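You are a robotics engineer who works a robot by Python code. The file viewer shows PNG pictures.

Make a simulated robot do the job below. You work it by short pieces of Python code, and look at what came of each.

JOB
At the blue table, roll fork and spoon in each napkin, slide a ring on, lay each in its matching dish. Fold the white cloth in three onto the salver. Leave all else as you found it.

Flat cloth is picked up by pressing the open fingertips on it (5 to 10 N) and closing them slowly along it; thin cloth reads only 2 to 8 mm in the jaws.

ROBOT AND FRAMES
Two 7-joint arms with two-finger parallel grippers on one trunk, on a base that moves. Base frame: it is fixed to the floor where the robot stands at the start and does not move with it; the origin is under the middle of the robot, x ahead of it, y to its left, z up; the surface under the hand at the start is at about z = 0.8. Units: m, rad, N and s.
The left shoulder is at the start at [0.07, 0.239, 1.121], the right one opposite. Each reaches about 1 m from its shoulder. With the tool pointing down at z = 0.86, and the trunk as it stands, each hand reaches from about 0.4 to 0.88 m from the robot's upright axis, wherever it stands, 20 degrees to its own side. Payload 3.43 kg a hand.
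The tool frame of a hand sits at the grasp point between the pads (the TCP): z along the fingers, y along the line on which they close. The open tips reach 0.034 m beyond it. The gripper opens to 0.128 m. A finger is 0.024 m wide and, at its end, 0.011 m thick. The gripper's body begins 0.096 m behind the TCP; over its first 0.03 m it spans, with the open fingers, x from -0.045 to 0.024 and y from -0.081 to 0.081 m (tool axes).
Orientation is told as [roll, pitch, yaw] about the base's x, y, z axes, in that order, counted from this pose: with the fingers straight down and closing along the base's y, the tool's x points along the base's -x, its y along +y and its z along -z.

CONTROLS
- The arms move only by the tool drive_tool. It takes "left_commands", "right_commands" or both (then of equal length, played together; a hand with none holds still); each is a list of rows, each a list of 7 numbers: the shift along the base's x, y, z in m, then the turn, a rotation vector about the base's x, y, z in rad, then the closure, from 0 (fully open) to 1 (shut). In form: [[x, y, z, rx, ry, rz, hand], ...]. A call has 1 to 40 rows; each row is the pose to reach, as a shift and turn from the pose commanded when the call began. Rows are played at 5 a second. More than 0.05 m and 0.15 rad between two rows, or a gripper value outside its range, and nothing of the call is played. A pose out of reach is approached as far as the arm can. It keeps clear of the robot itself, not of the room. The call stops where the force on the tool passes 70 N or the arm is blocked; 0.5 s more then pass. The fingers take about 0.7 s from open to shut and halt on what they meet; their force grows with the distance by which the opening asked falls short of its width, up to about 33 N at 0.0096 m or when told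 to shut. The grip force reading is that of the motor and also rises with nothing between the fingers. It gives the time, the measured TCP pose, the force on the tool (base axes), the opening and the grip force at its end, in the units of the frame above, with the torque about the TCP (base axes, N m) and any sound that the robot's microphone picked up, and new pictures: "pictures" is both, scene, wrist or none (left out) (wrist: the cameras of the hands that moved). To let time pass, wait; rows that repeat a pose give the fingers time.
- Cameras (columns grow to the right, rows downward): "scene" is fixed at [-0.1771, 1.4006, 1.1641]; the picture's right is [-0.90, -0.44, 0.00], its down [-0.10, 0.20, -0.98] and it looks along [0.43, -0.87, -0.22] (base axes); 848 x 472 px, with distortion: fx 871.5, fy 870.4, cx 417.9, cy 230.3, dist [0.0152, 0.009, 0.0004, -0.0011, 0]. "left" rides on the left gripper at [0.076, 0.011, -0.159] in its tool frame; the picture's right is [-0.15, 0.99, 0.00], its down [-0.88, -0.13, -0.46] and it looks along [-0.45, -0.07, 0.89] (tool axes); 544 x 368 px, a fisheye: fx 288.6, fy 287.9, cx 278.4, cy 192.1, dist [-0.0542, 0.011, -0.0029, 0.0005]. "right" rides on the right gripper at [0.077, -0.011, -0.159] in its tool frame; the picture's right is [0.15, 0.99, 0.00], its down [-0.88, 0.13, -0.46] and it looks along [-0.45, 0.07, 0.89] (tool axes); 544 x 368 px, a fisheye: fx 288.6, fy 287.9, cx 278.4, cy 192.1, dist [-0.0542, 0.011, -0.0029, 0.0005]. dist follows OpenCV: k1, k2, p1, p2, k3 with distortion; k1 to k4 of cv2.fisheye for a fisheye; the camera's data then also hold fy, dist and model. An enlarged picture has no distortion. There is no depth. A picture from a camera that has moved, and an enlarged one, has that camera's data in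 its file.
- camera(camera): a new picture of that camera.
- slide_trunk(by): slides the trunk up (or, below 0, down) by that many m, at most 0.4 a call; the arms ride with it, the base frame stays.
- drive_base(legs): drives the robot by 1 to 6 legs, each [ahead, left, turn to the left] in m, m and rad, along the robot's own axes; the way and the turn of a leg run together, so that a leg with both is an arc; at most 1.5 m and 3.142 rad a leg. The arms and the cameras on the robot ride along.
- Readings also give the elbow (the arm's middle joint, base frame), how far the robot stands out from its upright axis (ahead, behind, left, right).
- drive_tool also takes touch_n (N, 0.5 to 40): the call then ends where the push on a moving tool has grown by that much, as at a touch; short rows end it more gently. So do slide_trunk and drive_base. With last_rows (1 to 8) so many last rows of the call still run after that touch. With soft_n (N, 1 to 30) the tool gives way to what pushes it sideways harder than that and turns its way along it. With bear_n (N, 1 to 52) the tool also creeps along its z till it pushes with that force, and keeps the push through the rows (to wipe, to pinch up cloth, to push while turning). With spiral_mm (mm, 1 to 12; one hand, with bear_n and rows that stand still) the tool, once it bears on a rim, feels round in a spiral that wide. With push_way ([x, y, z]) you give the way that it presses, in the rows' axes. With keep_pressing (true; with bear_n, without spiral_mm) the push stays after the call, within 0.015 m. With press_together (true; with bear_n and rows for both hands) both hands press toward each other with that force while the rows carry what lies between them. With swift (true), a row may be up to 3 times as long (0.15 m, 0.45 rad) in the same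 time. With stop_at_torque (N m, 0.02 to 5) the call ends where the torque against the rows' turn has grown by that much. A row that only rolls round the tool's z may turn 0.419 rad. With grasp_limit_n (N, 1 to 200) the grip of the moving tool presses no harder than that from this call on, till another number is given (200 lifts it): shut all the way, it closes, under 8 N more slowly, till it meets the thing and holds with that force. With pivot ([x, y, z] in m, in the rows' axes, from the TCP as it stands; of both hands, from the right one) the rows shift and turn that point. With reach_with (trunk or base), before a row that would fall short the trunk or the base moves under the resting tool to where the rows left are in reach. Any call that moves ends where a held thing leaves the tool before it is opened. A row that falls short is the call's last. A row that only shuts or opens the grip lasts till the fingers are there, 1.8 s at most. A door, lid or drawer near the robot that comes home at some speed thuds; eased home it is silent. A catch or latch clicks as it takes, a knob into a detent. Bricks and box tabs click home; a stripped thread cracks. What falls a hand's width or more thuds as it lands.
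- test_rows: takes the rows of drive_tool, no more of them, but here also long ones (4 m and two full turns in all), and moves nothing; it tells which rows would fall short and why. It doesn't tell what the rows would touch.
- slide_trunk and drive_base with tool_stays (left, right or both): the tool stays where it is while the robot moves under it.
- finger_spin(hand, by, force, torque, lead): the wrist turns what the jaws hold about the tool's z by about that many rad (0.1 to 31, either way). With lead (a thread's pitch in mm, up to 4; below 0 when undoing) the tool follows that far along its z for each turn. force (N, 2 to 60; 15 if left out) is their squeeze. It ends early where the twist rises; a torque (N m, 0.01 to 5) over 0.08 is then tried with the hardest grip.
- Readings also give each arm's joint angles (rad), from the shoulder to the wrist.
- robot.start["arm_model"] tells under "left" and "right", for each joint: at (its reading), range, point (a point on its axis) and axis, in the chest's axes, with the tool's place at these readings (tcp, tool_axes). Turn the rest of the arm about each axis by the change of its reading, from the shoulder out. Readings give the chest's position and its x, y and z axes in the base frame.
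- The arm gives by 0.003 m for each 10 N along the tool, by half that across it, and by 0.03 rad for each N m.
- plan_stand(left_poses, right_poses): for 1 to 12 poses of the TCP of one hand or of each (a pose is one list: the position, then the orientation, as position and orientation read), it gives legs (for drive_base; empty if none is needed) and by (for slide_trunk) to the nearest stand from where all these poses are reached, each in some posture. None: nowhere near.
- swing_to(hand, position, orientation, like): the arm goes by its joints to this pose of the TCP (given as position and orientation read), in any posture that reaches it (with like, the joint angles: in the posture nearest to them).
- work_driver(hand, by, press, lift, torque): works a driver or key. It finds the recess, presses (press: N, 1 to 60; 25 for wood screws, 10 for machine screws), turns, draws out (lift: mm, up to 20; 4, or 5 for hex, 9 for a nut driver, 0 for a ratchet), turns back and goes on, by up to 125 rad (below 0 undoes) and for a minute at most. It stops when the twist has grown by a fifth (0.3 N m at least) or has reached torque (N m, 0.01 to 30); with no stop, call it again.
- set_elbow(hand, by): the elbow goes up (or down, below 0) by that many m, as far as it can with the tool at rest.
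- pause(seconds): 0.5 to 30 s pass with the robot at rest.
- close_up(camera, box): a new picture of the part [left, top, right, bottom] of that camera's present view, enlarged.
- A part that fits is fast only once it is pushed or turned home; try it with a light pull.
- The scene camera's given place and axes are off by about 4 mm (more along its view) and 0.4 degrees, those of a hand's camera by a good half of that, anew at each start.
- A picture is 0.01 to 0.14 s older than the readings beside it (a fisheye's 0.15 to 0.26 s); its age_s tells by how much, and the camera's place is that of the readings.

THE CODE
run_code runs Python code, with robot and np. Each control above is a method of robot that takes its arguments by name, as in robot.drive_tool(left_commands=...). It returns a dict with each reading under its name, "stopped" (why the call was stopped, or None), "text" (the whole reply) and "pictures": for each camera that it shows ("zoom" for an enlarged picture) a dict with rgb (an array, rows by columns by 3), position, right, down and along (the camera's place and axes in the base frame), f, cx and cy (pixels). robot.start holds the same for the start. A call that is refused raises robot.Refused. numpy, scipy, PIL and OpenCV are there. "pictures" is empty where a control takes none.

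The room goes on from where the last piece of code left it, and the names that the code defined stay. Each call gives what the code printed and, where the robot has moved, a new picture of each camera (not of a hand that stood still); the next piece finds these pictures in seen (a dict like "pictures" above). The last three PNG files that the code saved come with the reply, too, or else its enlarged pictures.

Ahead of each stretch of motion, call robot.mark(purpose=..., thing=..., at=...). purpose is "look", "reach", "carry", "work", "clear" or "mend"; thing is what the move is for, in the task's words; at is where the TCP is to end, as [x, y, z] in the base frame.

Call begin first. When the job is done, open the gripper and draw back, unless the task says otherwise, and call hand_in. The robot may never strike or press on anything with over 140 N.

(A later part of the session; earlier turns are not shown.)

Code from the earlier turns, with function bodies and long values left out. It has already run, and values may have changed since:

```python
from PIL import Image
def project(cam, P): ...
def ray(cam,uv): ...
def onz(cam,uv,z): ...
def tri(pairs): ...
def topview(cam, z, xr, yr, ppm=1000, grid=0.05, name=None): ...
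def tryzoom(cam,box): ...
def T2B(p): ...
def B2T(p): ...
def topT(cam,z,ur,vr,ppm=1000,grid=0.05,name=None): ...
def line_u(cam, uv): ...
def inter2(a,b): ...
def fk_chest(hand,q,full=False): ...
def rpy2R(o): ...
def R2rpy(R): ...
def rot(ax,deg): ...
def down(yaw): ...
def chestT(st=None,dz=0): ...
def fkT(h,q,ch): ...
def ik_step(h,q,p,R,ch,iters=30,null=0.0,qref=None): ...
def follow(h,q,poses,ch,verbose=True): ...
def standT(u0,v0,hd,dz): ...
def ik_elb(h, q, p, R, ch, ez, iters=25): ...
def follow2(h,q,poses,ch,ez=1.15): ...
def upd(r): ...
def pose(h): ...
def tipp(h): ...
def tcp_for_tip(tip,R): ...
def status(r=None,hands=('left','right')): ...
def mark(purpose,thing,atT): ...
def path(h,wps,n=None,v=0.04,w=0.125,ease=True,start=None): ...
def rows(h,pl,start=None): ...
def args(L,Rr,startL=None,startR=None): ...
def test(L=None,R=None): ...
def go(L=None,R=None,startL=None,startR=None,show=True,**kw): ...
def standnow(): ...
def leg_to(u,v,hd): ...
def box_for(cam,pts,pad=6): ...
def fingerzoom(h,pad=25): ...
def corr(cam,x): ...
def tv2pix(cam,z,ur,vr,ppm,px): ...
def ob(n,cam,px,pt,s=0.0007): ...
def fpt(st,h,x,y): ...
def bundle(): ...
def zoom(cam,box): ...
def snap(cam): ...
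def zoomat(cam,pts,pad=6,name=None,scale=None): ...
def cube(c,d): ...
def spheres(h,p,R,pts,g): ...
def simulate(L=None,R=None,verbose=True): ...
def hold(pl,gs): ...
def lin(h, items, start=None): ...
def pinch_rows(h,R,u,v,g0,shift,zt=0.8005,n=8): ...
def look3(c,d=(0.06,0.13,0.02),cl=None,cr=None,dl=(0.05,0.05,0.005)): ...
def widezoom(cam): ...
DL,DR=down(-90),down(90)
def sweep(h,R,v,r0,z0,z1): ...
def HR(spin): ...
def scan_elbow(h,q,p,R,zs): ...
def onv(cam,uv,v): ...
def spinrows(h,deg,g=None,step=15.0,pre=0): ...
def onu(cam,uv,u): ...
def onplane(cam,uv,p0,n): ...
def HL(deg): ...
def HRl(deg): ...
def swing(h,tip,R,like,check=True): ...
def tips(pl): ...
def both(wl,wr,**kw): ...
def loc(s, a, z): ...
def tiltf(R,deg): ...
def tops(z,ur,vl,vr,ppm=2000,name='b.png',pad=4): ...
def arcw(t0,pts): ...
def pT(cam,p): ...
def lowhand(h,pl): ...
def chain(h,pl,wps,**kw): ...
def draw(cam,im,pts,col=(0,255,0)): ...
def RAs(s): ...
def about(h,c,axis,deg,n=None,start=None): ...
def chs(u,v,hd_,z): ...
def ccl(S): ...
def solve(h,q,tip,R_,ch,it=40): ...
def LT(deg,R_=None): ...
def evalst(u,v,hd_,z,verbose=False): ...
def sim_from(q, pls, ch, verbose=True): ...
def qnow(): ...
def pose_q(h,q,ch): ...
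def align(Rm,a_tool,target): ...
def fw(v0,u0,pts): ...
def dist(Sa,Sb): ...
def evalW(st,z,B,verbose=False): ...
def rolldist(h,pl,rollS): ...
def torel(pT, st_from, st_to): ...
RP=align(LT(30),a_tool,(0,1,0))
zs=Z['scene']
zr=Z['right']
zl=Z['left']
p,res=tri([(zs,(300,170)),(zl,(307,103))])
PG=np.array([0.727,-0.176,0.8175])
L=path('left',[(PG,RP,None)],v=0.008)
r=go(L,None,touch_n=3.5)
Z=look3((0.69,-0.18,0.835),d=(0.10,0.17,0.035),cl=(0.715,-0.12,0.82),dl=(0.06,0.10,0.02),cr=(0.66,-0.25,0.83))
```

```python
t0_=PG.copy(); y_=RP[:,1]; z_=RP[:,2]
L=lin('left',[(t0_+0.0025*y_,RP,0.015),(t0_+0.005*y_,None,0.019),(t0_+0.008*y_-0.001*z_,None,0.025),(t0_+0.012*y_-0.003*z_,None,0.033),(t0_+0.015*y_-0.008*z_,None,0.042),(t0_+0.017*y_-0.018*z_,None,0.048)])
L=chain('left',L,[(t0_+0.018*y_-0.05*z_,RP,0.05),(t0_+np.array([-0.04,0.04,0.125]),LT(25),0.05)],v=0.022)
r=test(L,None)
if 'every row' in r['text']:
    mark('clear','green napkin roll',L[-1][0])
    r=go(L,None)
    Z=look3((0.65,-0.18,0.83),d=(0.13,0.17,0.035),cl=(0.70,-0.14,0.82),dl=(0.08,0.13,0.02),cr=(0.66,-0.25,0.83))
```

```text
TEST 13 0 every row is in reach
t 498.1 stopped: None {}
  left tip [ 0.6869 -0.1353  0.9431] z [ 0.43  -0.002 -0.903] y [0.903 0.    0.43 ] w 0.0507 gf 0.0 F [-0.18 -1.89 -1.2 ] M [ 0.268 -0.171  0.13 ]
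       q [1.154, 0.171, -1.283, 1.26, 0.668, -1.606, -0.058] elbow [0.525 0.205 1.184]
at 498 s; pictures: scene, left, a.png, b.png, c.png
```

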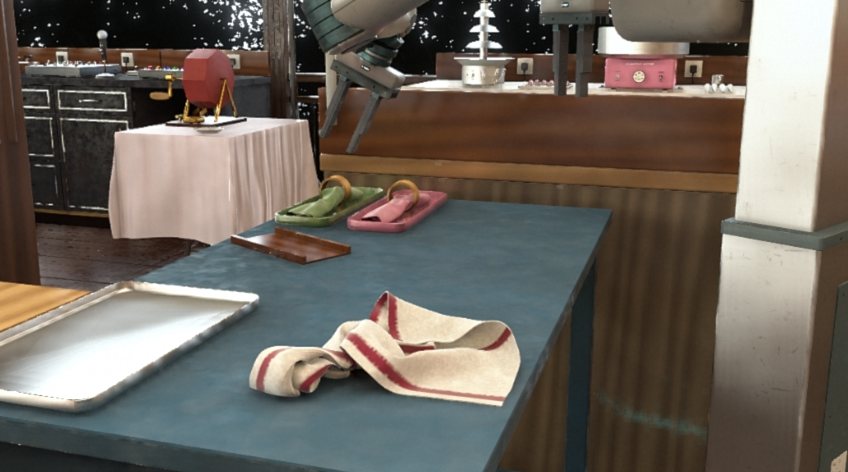

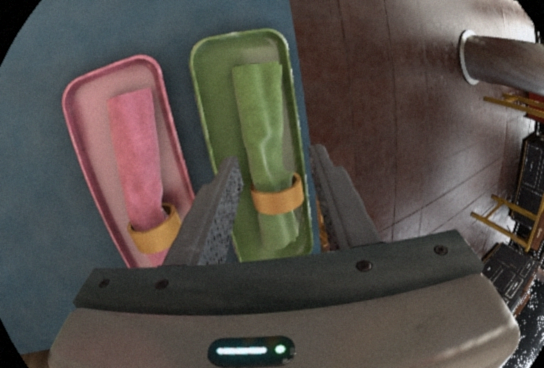

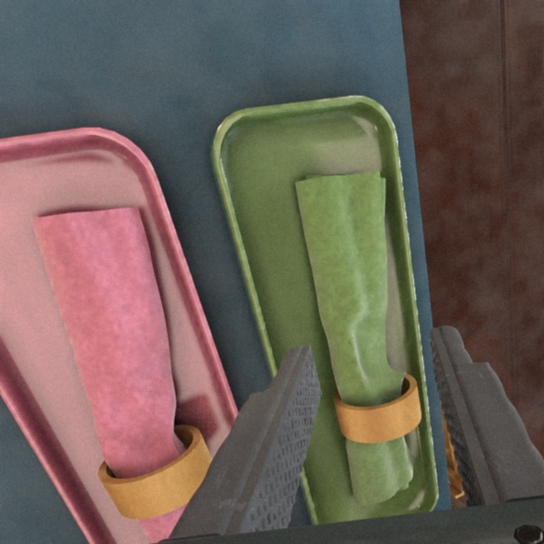

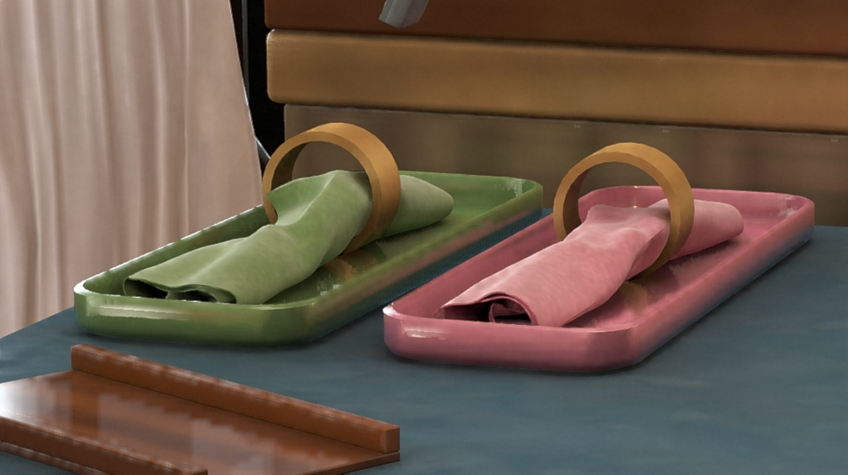

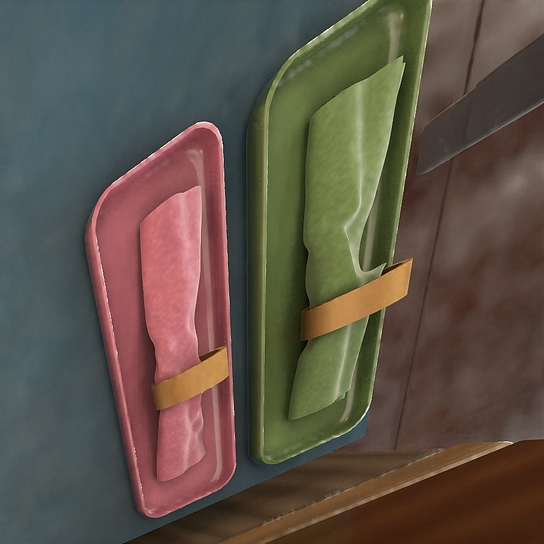

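```python
zl=zoomat('left',[(u,v,0.81) for u in (0.50,0.78) for v in (-0.33,-0.01)],pad=2)
zr=zoomat('right',[(u,v,0.81) for u in (0.50,0.78) for v in (-0.35,-0.01)],pad=2)
a=topT(zl,0.813,(0.49,0.79),(-0.36,0.0),1300,grid=0.02); b=topT(zr,0.813,(0.49,0.79),(-0.36,0.0),1300,grid=0.02)
Image.fromarray(np.hstack([a,b])).save('a.png')
a=topT(zl,0.862,(0.49,0.79),(-0.36,0.0),1300,grid=0.02); b=topT(zr,0.85,(0.49,0.79),(-0.36,0.0),1300,grid=0.02)
Image.fromarray(np.hstack([a,b])).save('b.png')
```

```text
at 498 s; pictures: a.png, b.png
```

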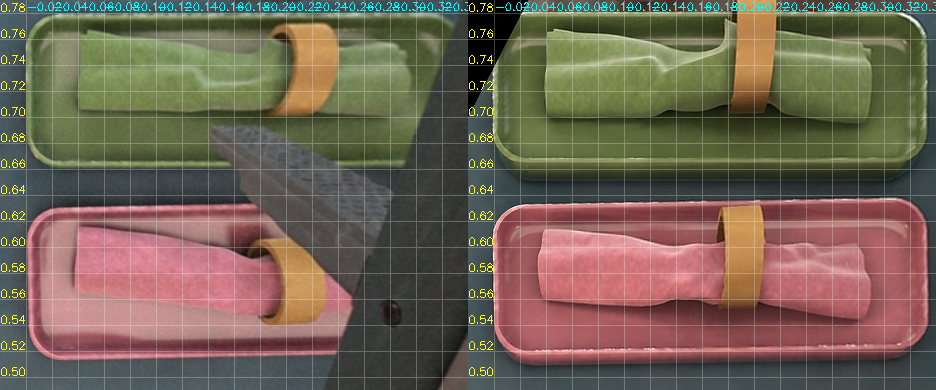

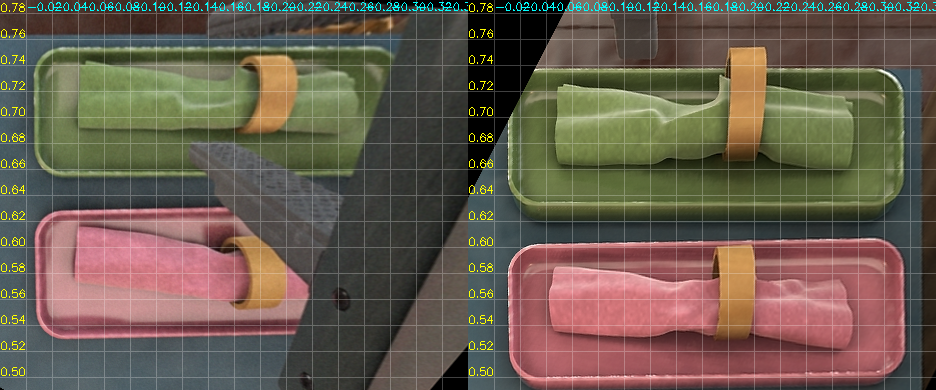

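```python
zW=zoom('scene',[235,280,535,420]); Image.fromarray(zW['rgb']).save('a.png')
zW1=zoom('scene',[240,305,390,405]); Image.fromarray(zW1['rgb']).save('b.png')
zW2=zoom('scene',[355,285,525,410]); Image.fromarray(zW2['rgb']).save('c.png')
```

```text
at 498 s; pictures: a.png, b.png, c.png
```

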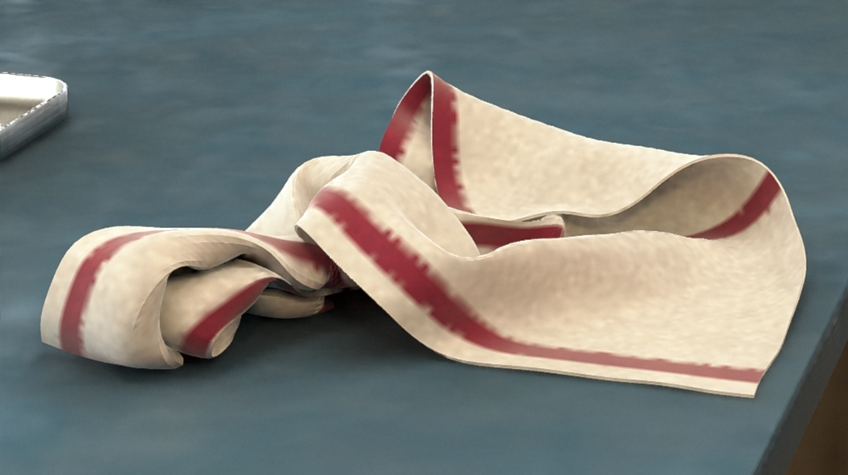

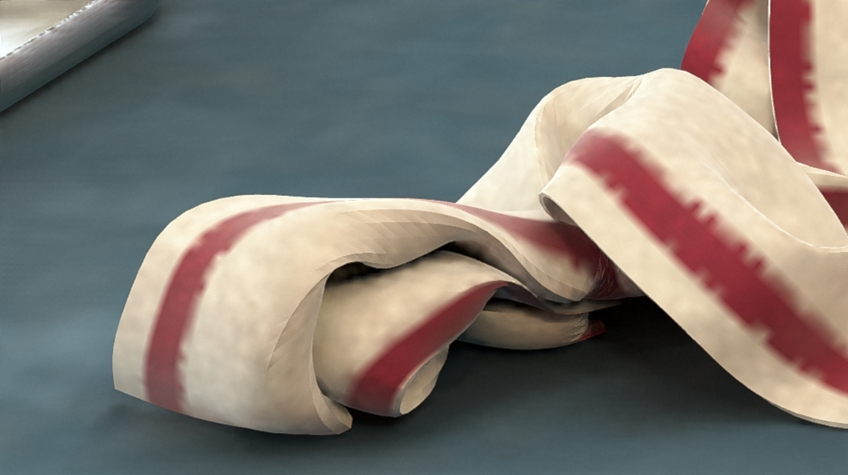

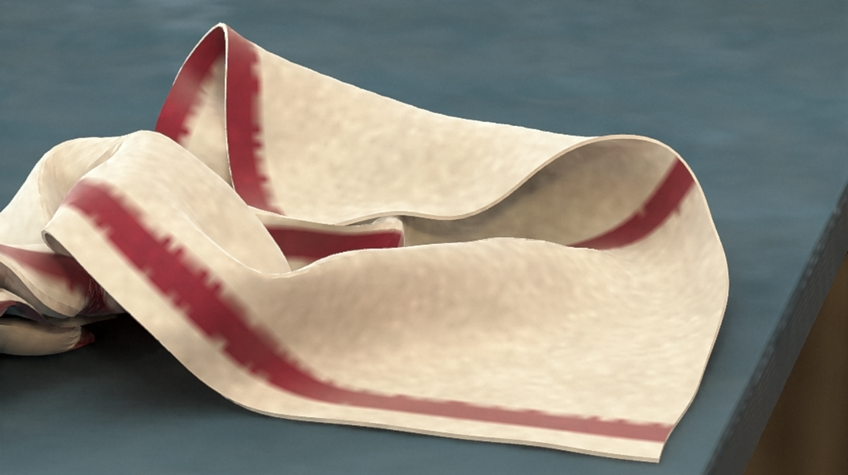

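```python
SC=(-0.15,0.47,0.0); s0=standnow(); Q=qnow()
for f in (0,0.33,0.66,1):
    s=np.array(s0)+(np.array(SC)-np.array(s0))*f; c=chs(*s,chestT()[1][2])
    p,Rm,pts,_=fkT('right',Q['right'],c); pl_,Rl_,ptl,_=fkT('left',Q['left'],c); print(f,round(ccl(spheres('right',p,Rm,pts,0.04)),3),np.round(p,2),'left',np.round(pl_,2),np.round(ptl[3],2))
print(leg_to(*SC))
mark('reach','white cloth',(0.30,0.60,0.95))
r=upd(robot.drive_base(legs=[leg_to(*SC)])); status(r); print(standnow(),chestT()[1])
```

```text
0 0.121 [ 0.25 -0.22  1.08] left [ 0.67 -0.13  0.98] [0.53 0.2  1.19]
0.33 0.144 [ 0.27 -0.07  1.08] left [0.67 0.08 0.98] [0.47 0.39 1.19]
0.66 0.187 [0.29 0.08 1.08] left [0.66 0.3  0.98] [0.41 0.57 1.19]
1 0.293 [0.29 0.25 1.08] left [0.61 0.53 0.98] [0.32 0.75 1.19]
[-0.19873824686289118, 0.23482867095634608, 0.5195]
t 501.0 stopped: None {}
  left tip [0.631  0.5221 0.9426] z [ 0.375  0.208 -0.903] y [0.79  0.439 0.429] w 0.0507 gf 0.0 F [ 0.18 -1.54 -0.9 ] M [ 0.28  -0.092  0.1  ]
       q [1.155, 0.168, -1.283, 1.253, 0.668, -1.606, -0.059] elbow [0.325 0.74  1.184]
  right tip [0.2913 0.2381 1.0398] z [-0.004 -0.003 -1.   ] y [ 0.994 -0.112 -0.004] w 0.0418 gf 0.1 F [ 0.31  0.06 -0.1 ] M [-0.021  0.064  0.03 ]
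       q [1.213, 0.857, -1.246, 2.347, -1.707, 1.772, -0.035] elbow [ 0.205 -0.082  1.251]
(np.float64(-0.14187733461834856), np.float64(0.4663985762431026), np.float64(-0.7161972439135281)) [-0.1382  0.4643  1.3477]
at 501 s; pictures: scene, right, left
```

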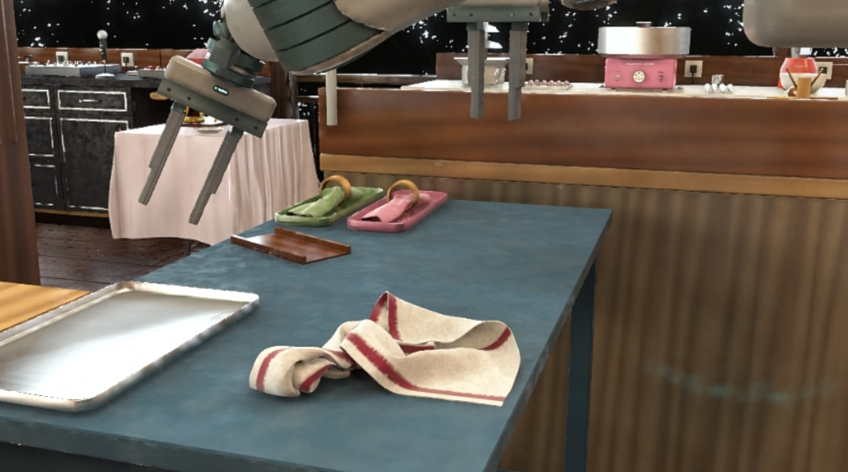

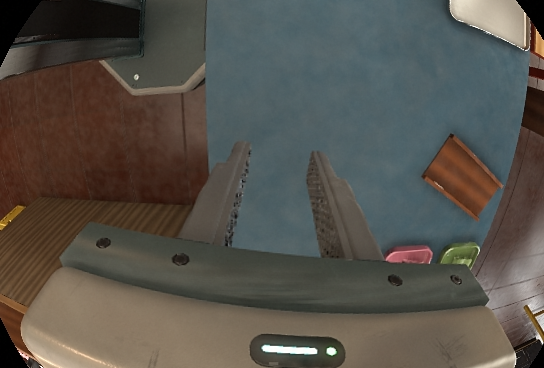

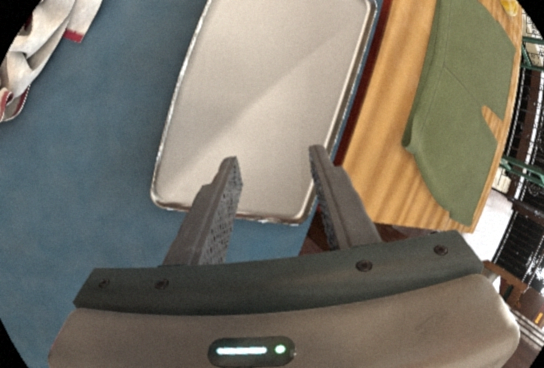

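```python
L=path('left',[((0.33,0.60,0.97),DL,0.09)])
r=test(L,None); d=simulate(L,None)
if 'every row' in r['text'] and min(d)>0.04:
    r=go(L,None)
    zl=zoomat('left',[(u,v,0.82) for u in (0.17,0.48) for v in (0.43,0.75)],pad=2,name='a.png',scale=1.6)
    Image.fromarray(topT(zl,0.812,(0.17,0.49),(0.42,0.76),2600,grid=0.02)).save('b.png')
```

```text
TEST 10 0 every row is in reach
arm-arm min 0.178 at row 3, end 0.207; counter 0.287; lowest link z {'left': np.float64(1.02), 'right': np.float64(1.154)}
   left [ 1.18  0.66 -1.41  2.16  1.27 -1.67 -0.09] elbow [0.27 0.93 1.22]
   right [ 1.35  0.87 -1.42  2.33 -1.68  1.66 -0.02] elbow [ 0.21 -0.09  1.29]
t 503.8 stopped: None {}
  left tip [0.3296 0.601  0.9705] z [ 0.003 -0.002 -1.   ] y [ 1.    -0.003  0.003] w 0.091 gf 0.0 F [0.01 0.1  0.3 ] M [-0.003 -0.02  -0.01 ]
       q [1.126, 0.644, -1.34, 2.173, 1.246, -1.726, -0.098] elbow [0.262 0.932 1.2  ]
at 504 s; pictures: scene, left, a.png, b.png
```

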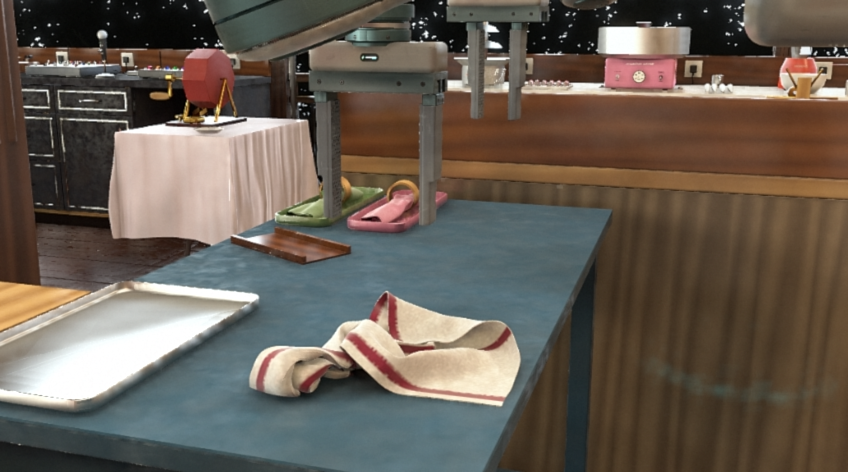

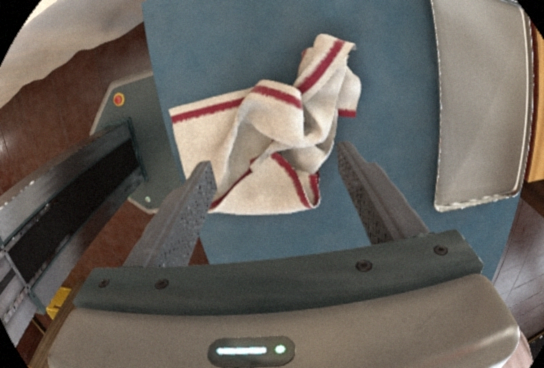

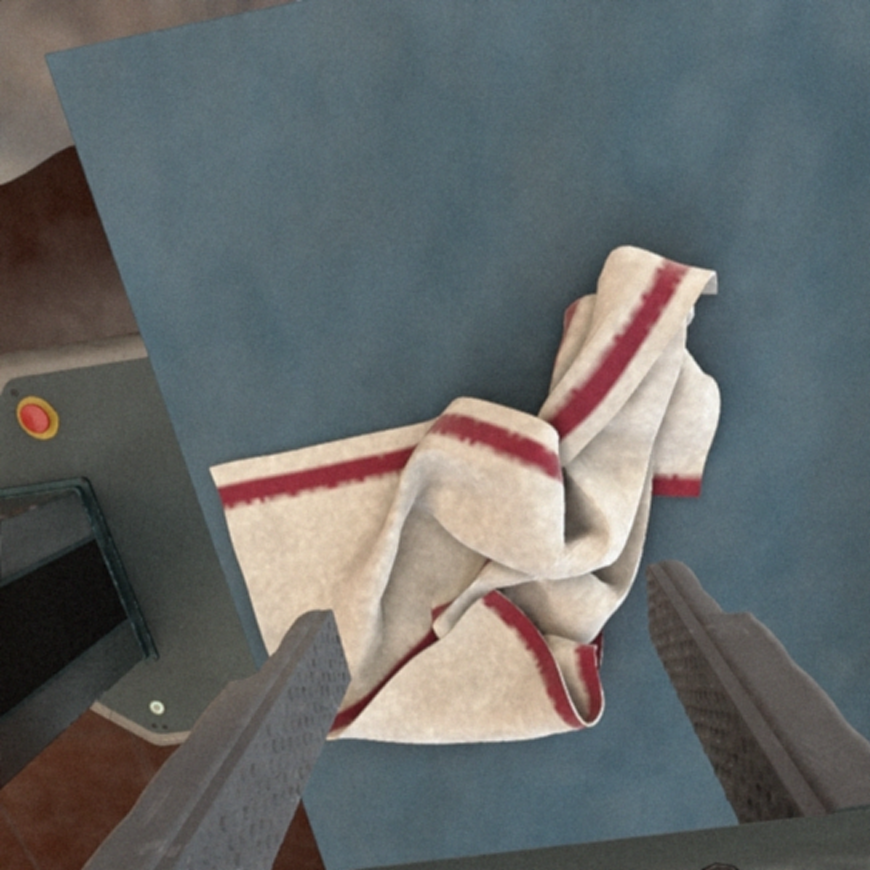

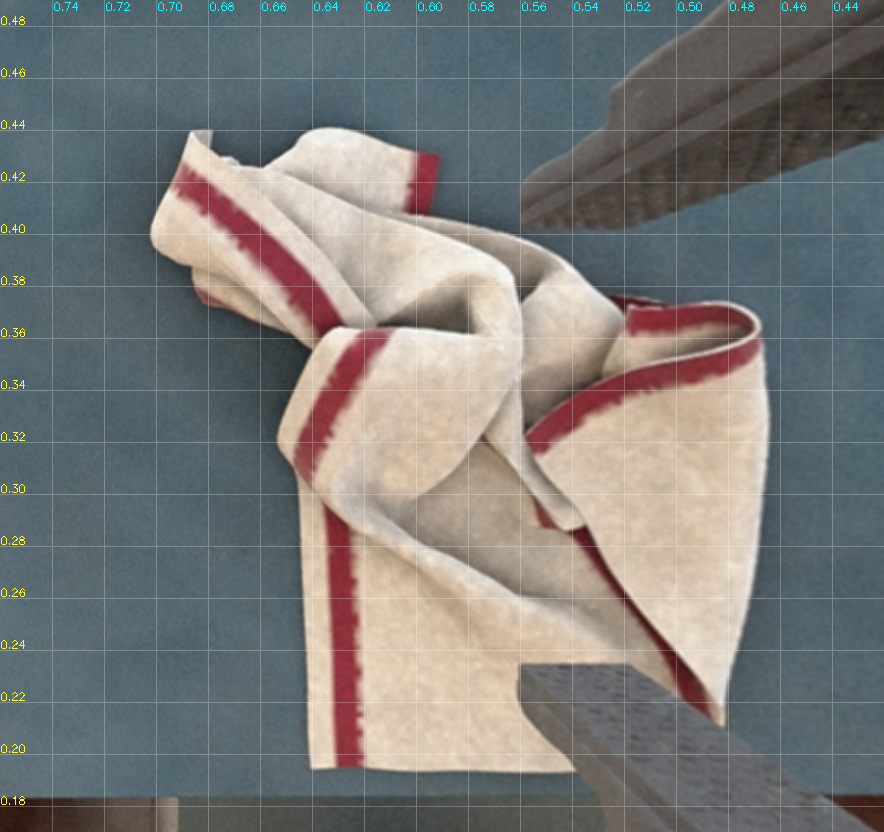

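```python
zl2=zoomat('left',cube((0.30,0.53,0.825),(0.075,0.06,0.01)),pad=2,name='a.png',scale=1.6)
zs2=zoomat('scene',cube((0.30,0.53,0.83),(0.05,0.04,0.02)),pad=2,name='b.png')
zl3=zoomat('left',cube((0.315,0.553,0.82),(0.03,0.025,0.005)),pad=2,name='c.png',scale=1.6)
```

```text
at 504 s; pictures: a.png, b.png, c.png
```

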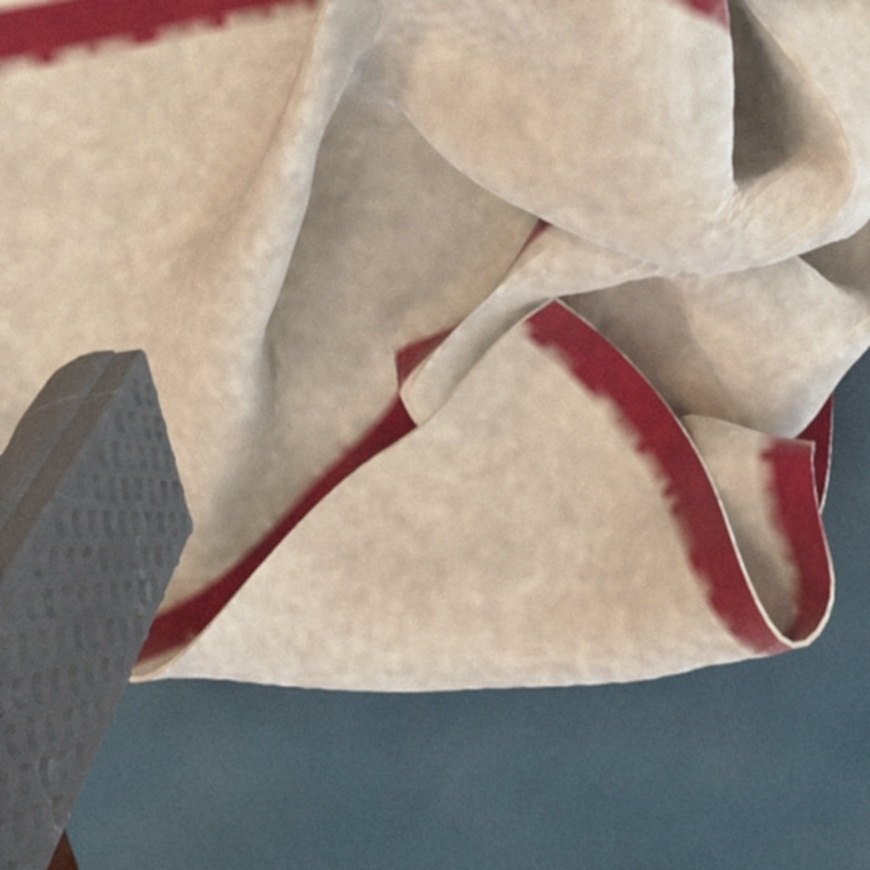

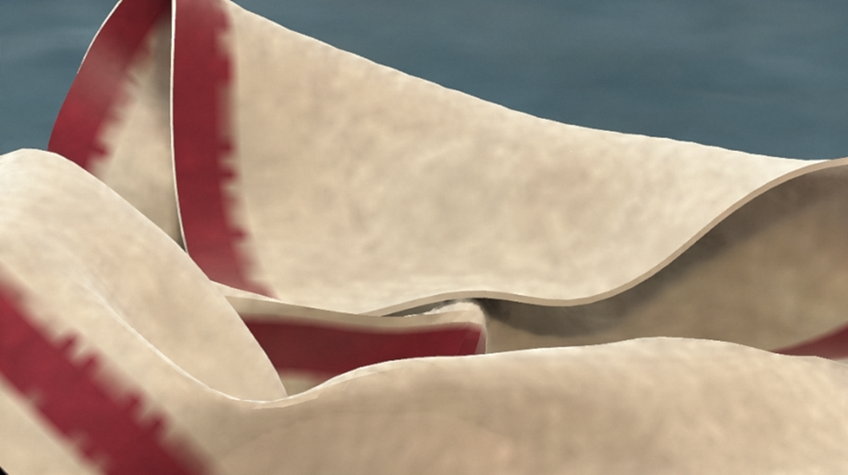

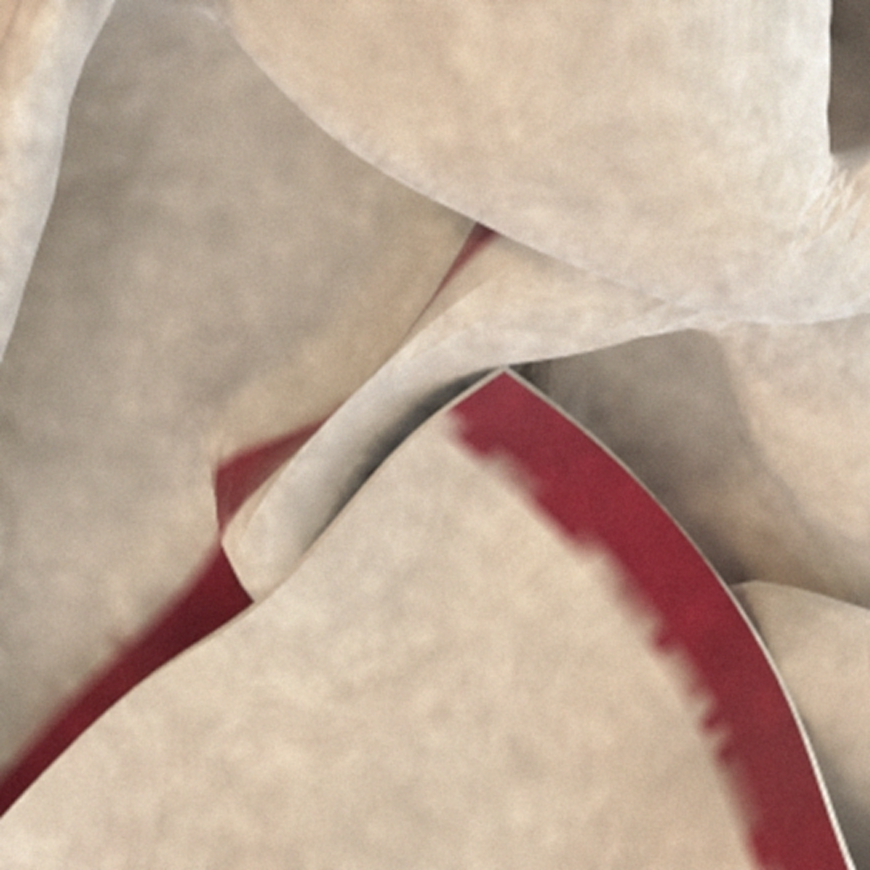

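```python
def curve3d(camA,ptsA,camB,curveB,zs=np.arange(0.800,0.90,0.0005),sc=1.0):
    cb=np.array(curveB,float); t=np.linspace(0,len(cb)-1,400); cb=np.column_stack([np.interp(t,np.arange(len(cb)),cb[:,i]) for i in (0,1)])
    out=[]
    for px in ptsA:
        px=(np.array(px,float)+0.5)/sc-0.5
        P=np.array([onz(camA,px,z)[0] for z in zs]); q=project(camB,P)
        dd=np.linalg.norm(q[:,None]-cb[None],axis=2).min(1); i=dd.argmin(); out.append(np.r_[B2T(P[i]),dd[i]])
    return np.round(out,4)
print('short edge'); print(curve3d(zl2,[(520,322),(470,365),(420,425),(360,465),(300,525),(240,585),(180,655)],zs2,[(330,322),(380,314),(430,300),(480,294),(540,300),(590,300),(640,278),(690,240),(740,202),(800,170),(848,158)],sc=1.6))
print('edge B'); print(curve3d(zl2,[(556,300),(600,332),(640,372),(685,425),(715,490),(735,560),(760,615),(790,645)],zs2,[(230,300),(205,275),(185,250),(175,200),(172,130),(172,60),(173,0),(176,-25)],sc=1.6))
print('ridge end',[np.round(x,4) for x in (lambda p:(B2T(p[0]),p[1]))(tri([(zl2,(402/1.6,392/1.6)),(zs2,(480,318))]))])
print('loop peak',[np.round(x,4) for x in (lambda p:(B2T(p[0]),p[1]))(tri([(zl2,(797/1.6,645/1.6)),(zW2,(222,24))]))])
print('C1',np.round(B2T(onz(zl,(211/1.6,467/1.6),0.802)[0]),4),np.round(B2T(onz(zW2,(660,461),0.801)[0]),4))
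```

```text
short edge
[[ 0.315   0.5575  0.8205 32.3209]
 [ 0.3035  0.5503  0.822   0.3887]
 [ 0.291   0.5392  0.823   0.5011]
 [ 0.2764  0.5312  0.821   0.3815]
 [ 0.2623  0.5221  0.827   0.9563]
 [ 0.2493  0.5149  0.837   0.8506]
 [ 0.2344  0.503   0.842  11.1154]]
edge B
[[0.3269 0.5835 0.887  0.2216]
 [0.3325 0.5697 0.867  0.3696]
 [0.3379 0.5452 0.826  0.2198]
 [0.3455 0.5346 0.8315 5.4591]
 [0.3498 0.5206 0.8345 0.3541]
 [0.3515 0.516  0.8575 0.2091]
 [0.3549 0.5048 0.8605 0.2357]
 [0.3608 0.4898 0.848  0.4798]]
ridge end [array([0.288 , 0.5461, 0.8215]), array([0.0006, 0.0006])]
loop peak [array([0.3606, 0.4969, 0.8613]), array([0.001, 0.001])]
C1 [0.1915 0.6393 0.802 ] [0.1912 0.6354 0.801 ]
at 504 s; pictures: none, as the robot has not moved
```

```python
PC=np.array([0.209,0.624,0.0])
L=path('left',[(PC+[0.015,-0.002,0.86],DL,0.03),(PC+[0,0,0.822],DL,0.022,3)])
r=test(L,None); d=simulate(L,None)
if 'every row' in r['text'] and min(d)>0.04:
    mark('reach','white cloth',PC+[0,0,0.835])
    r=go(L,None)
    Zs=tops(0.802,(0.17,0.27),(0.58,0.68),None,ppm=5000,name='a.png')
    z=zoomat('scene',cube((0.21,0.62,0.81),(0.04,0.03,0.015)),name='b.png')
```

```text
TEST 9 0 every row is in reach
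arm-arm min 0.210 at row 0, end 0.277; counter 0.289; lowest link z {'left': np.float64(0.936), 'right': np.float64(1.154)}
   left [ 0.81  0.73 -1.54  2.28  0.82 -1.57 -0.01] elbow [0.18 0.96 1.11]
   right [ 1.34  0.87 -1.41  2.33 -1.69  1.67 -0.03] elbow [ 0.21 -0.09  1.28]
t 506.0 stopped: None {}
  left tip [0.2089 0.6243 0.8225] z [-0.003  0.002 -1.   ] y [ 1.     0.003 -0.003] w 0.0226 gf 0.0 F [-0.62 -0.11  0.3 ] M [ 0.032 -0.126  0.   ]
       q [0.805, 0.724, -1.539, 2.288, 0.826, -1.585, -0.003] elbow [0.18  0.961 1.112]
at 506 s; pictures: scene, left, a.png, b.png
```

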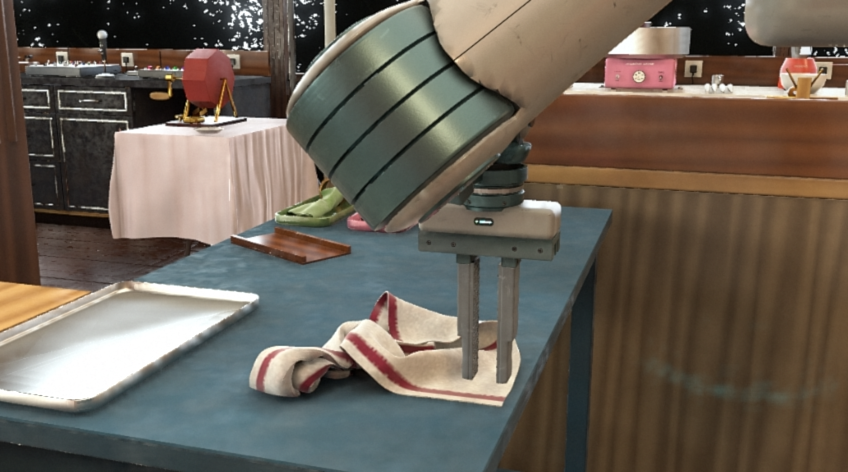

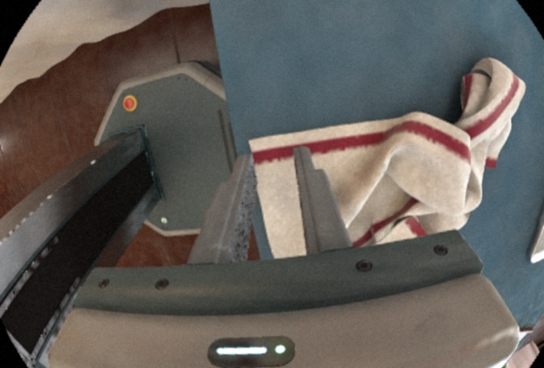

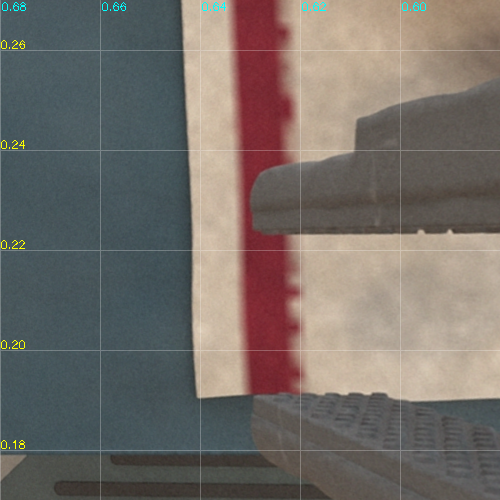

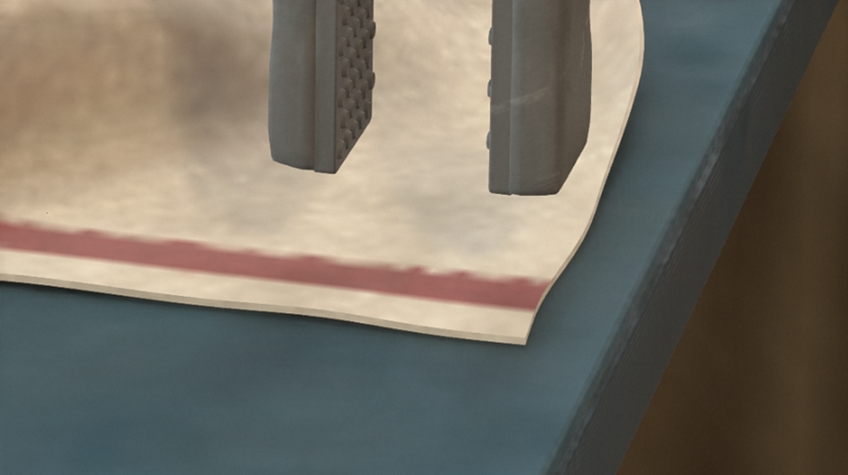

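```python
L=path('left',[((0.2078,0.626,0.806),DL,0.0226)],v=0.012)
r=go(L,None,show=False)
L=pinch_rows('left',DL,0.2078,0.626,0.0226,(0.005,0),zt=0.801,n=9)
mark('work','white cloth',(0.213,0.626,0.835))
r=go(L,None,bear_n=7,grasp_limit_n=20)
zl=zoomat('left',cube(tipp('left'),(0.04,0.04,0.005)),name='a.png')
z=zoomat('scene',cube((0.21,0.62,0.81),(0.04,0.03,0.015)),name='b.png')
```

```text
t 511.6 stopped: None {}
  left tip [0.2125 0.6261 0.8019] z [-0.002  0.    -1.   ] y [ 1.    -0.01  -0.002] w 0.0 gf 25.4 F [-2.95  0.53  7.2 ] M [ 0.002 -0.192 -0.01 ]
       q [0.782, 0.726, -1.552, 2.238, 0.794, -1.539, -0.047] elbow [0.174 0.961 1.106]
at 512 s; pictures: scene, left, a.png, b.png
```

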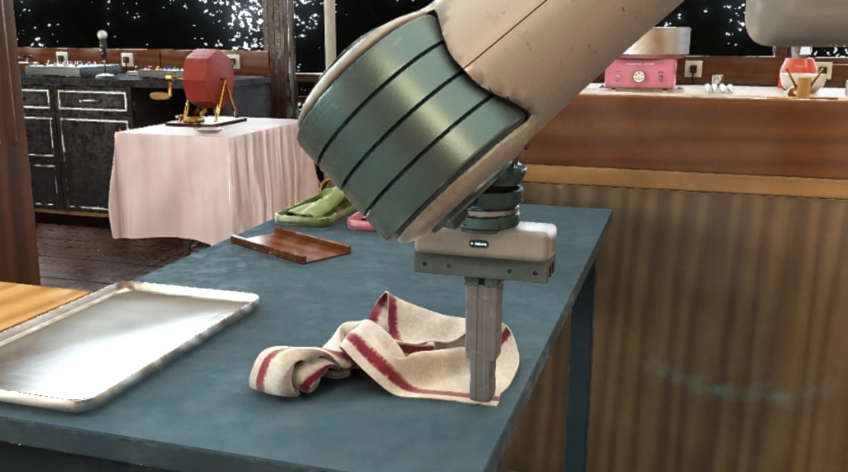

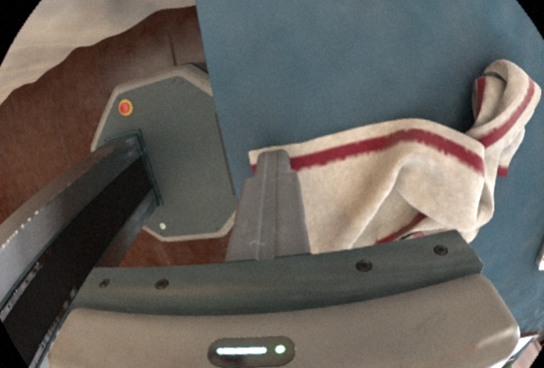

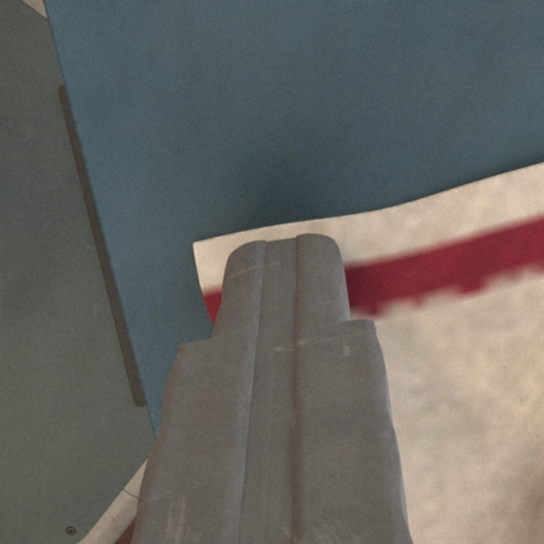

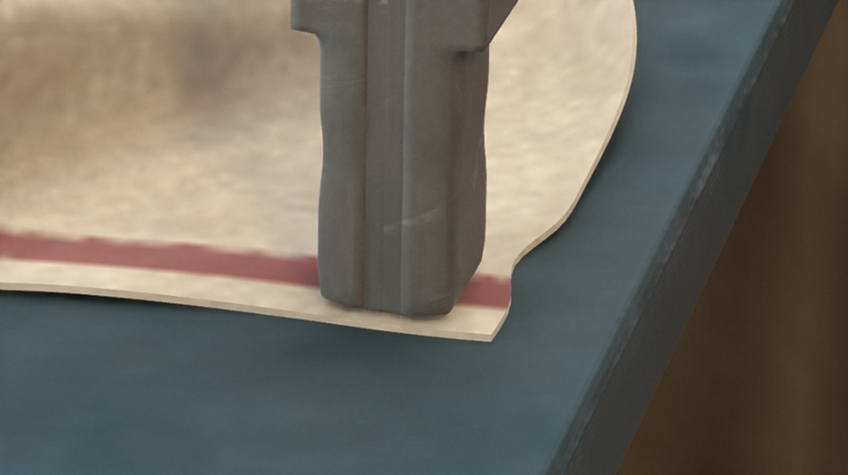

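```python
tl=tipp('left')
L=lin('left',[(tl+[0,0,0.006],DL,0.0),(tl+[0.003,0,0.010],None,0.02),(tl+[0.006,0,0.010],None,0.04)])
mark('mend','white cloth',(0.218,0.626,0.835))
r=go(L,None)
Zs=tops(0.802,(0.17,0.27),(0.58,0.68),None,ppm=5000,name='a.png')
z=zoomat('scene',cube((0.21,0.62,0.81),(0.04,0.03,0.015)),name='b.png')
```

```text
t 513.0 stopped: None {}
  left tip [0.2187 0.626  0.8095] z [ 0.004 -0.004 -1.   ] y [1.    0.008 0.004] w 0.04 gf 0.1 F [-0.69  0.1   0.  ] M [-0.001 -0.141 -0.01 ]
       q [0.792, 0.728, -1.538, 2.246, 0.808, -1.548, -0.033] elbow [0.176 0.962 1.11 ]
at 513 s; pictures: scene, left, a.png, b.png
```

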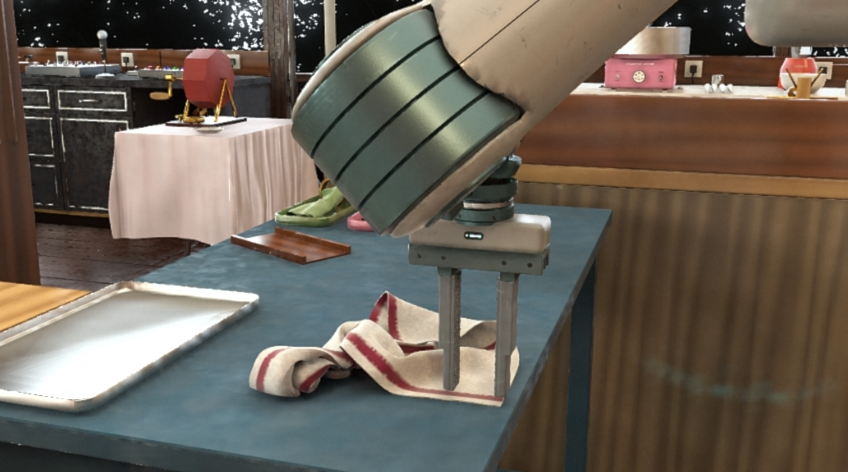

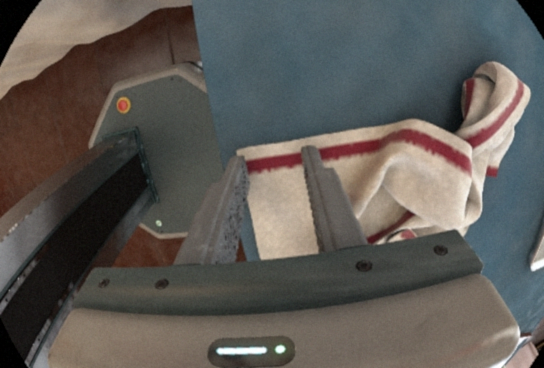

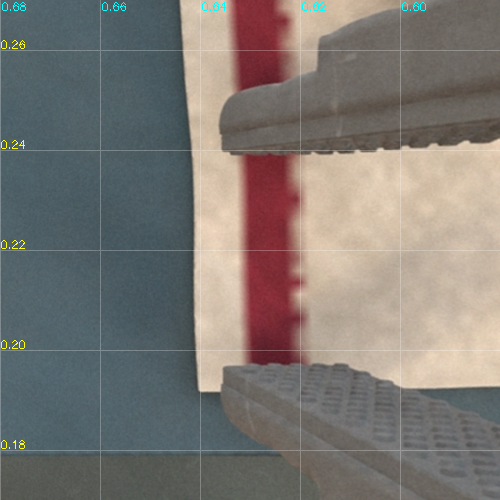

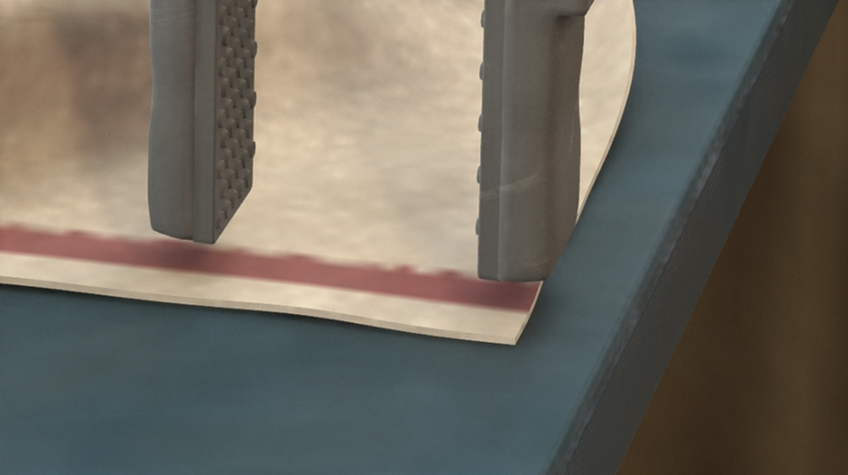

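```python
L=pinch_rows('left',DL,0.2185,0.628,0.04,(0.003,0),zt=0.801,n=11)
r=go(L,None,bear_n=8,grasp_limit_n=20)
zl=zoomat('left',cube(tipp('left'),(0.04,0.04,0.005)),name='a.png')
z=zoomat('scene',cube((0.22,0.62,0.81),(0.04,0.03,0.015)),name='b.png')
```

```text
t 518.8 stopped: None {}
  left tip [0.2211 0.6271 0.802 ] z [-0.    -0.002 -1.   ] y [ 1.    -0.004  0.   ] w 0.0022 gf 19.9 F [-0.89 -0.58  7.2 ] M [ 0.096 -0.034  0.01 ]
       q [0.787, 0.728, -1.541, 2.222, 0.805, -1.532, -0.061] elbow [0.175 0.962 1.108]
at 519 s; pictures: scene, left, a.png, b.png
```

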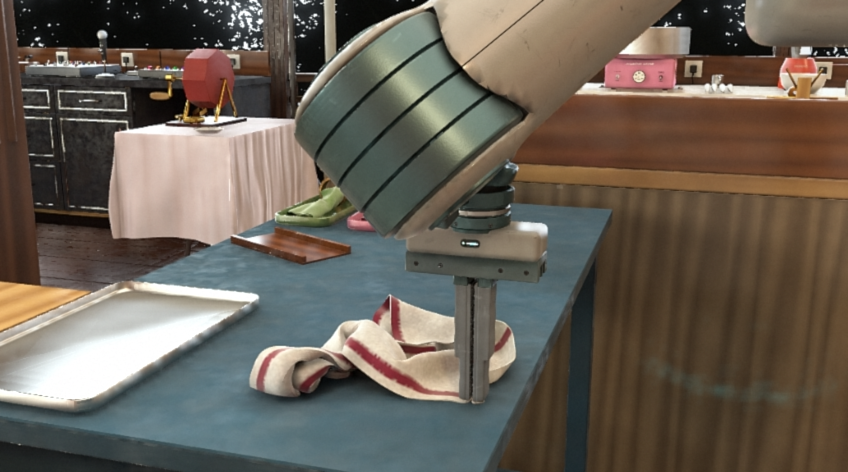

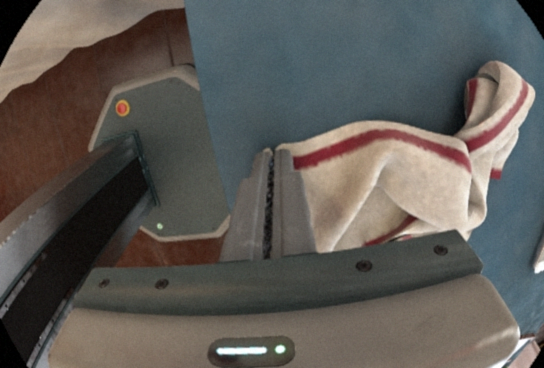

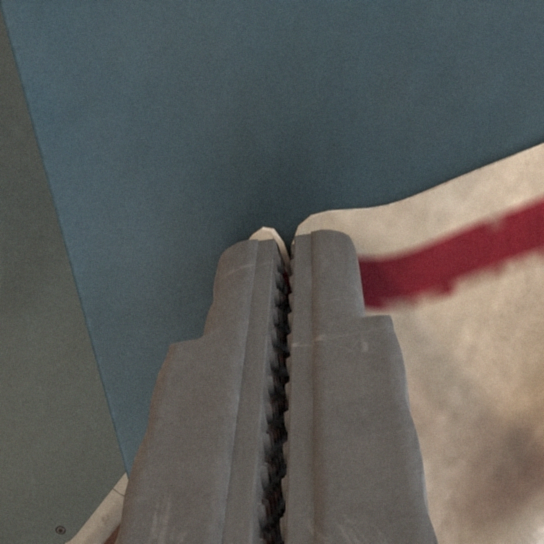

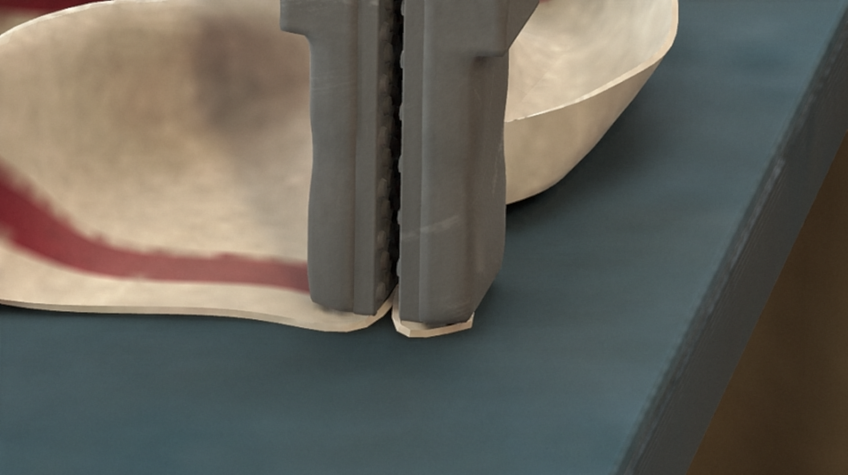

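```python
cl=(pose('left')[0]+np.array([0.0005,0,-0.0022]),DL)
wl=[((0.235,0.624,0.86),LT(3),0.0),((0.33,0.605,1.05),LT(25),0.0),((0.40,0.59,1.22),LT(45),0.0)]
wr=[((0.40,0.34,0.97),HR(180),0.05)]
L,R=both(wl,wr,v=0.03)
r=test(L,R); d=simulate(L,R)
if 'every row' in r['text'] and min(d)>0.04:
    mark('work','white cloth',L[-1][0])
    r=go(L,R,startL=cl)
    zs=zoomat('scene',cube((0.38,0.58,1.0),(0.10,0.05,0.20)),name='a.png')
    zr=zoomat('right',cube((0.39,0.58,1.0),(0.12,0.02,0.2)),name='b.png',scale=1.5)
```

```text
TEST 17 17 left hand would fall short: row 10, 11, 12, 13, 14, 15, 16, 17 (row 10: joint 4 at its end (1 is at the shoulder); short by 0.009 m and 0.017 rad; the last pose is in reach with the trunk moved by -0.05 m; with reach_with the robot looks for a place from which the rows are in reach)
arm-arm min 0.287 at row 0, end 0.339; counter 0.202; lowest link z {'left': np.float64(0.927), 'right': np.float64(0.92)}
   left [ 2.04  0.59 -1.86  2.51  1.04 -1.54  0.43] elbow [0.27 0.91 1.51]
   right [ 0.38  0.62 -0.55  1.41 -0.82  1.25 -1.67] elbow [ 0.08 -0.01  1.03]
at 519 s; pictures: scene
```

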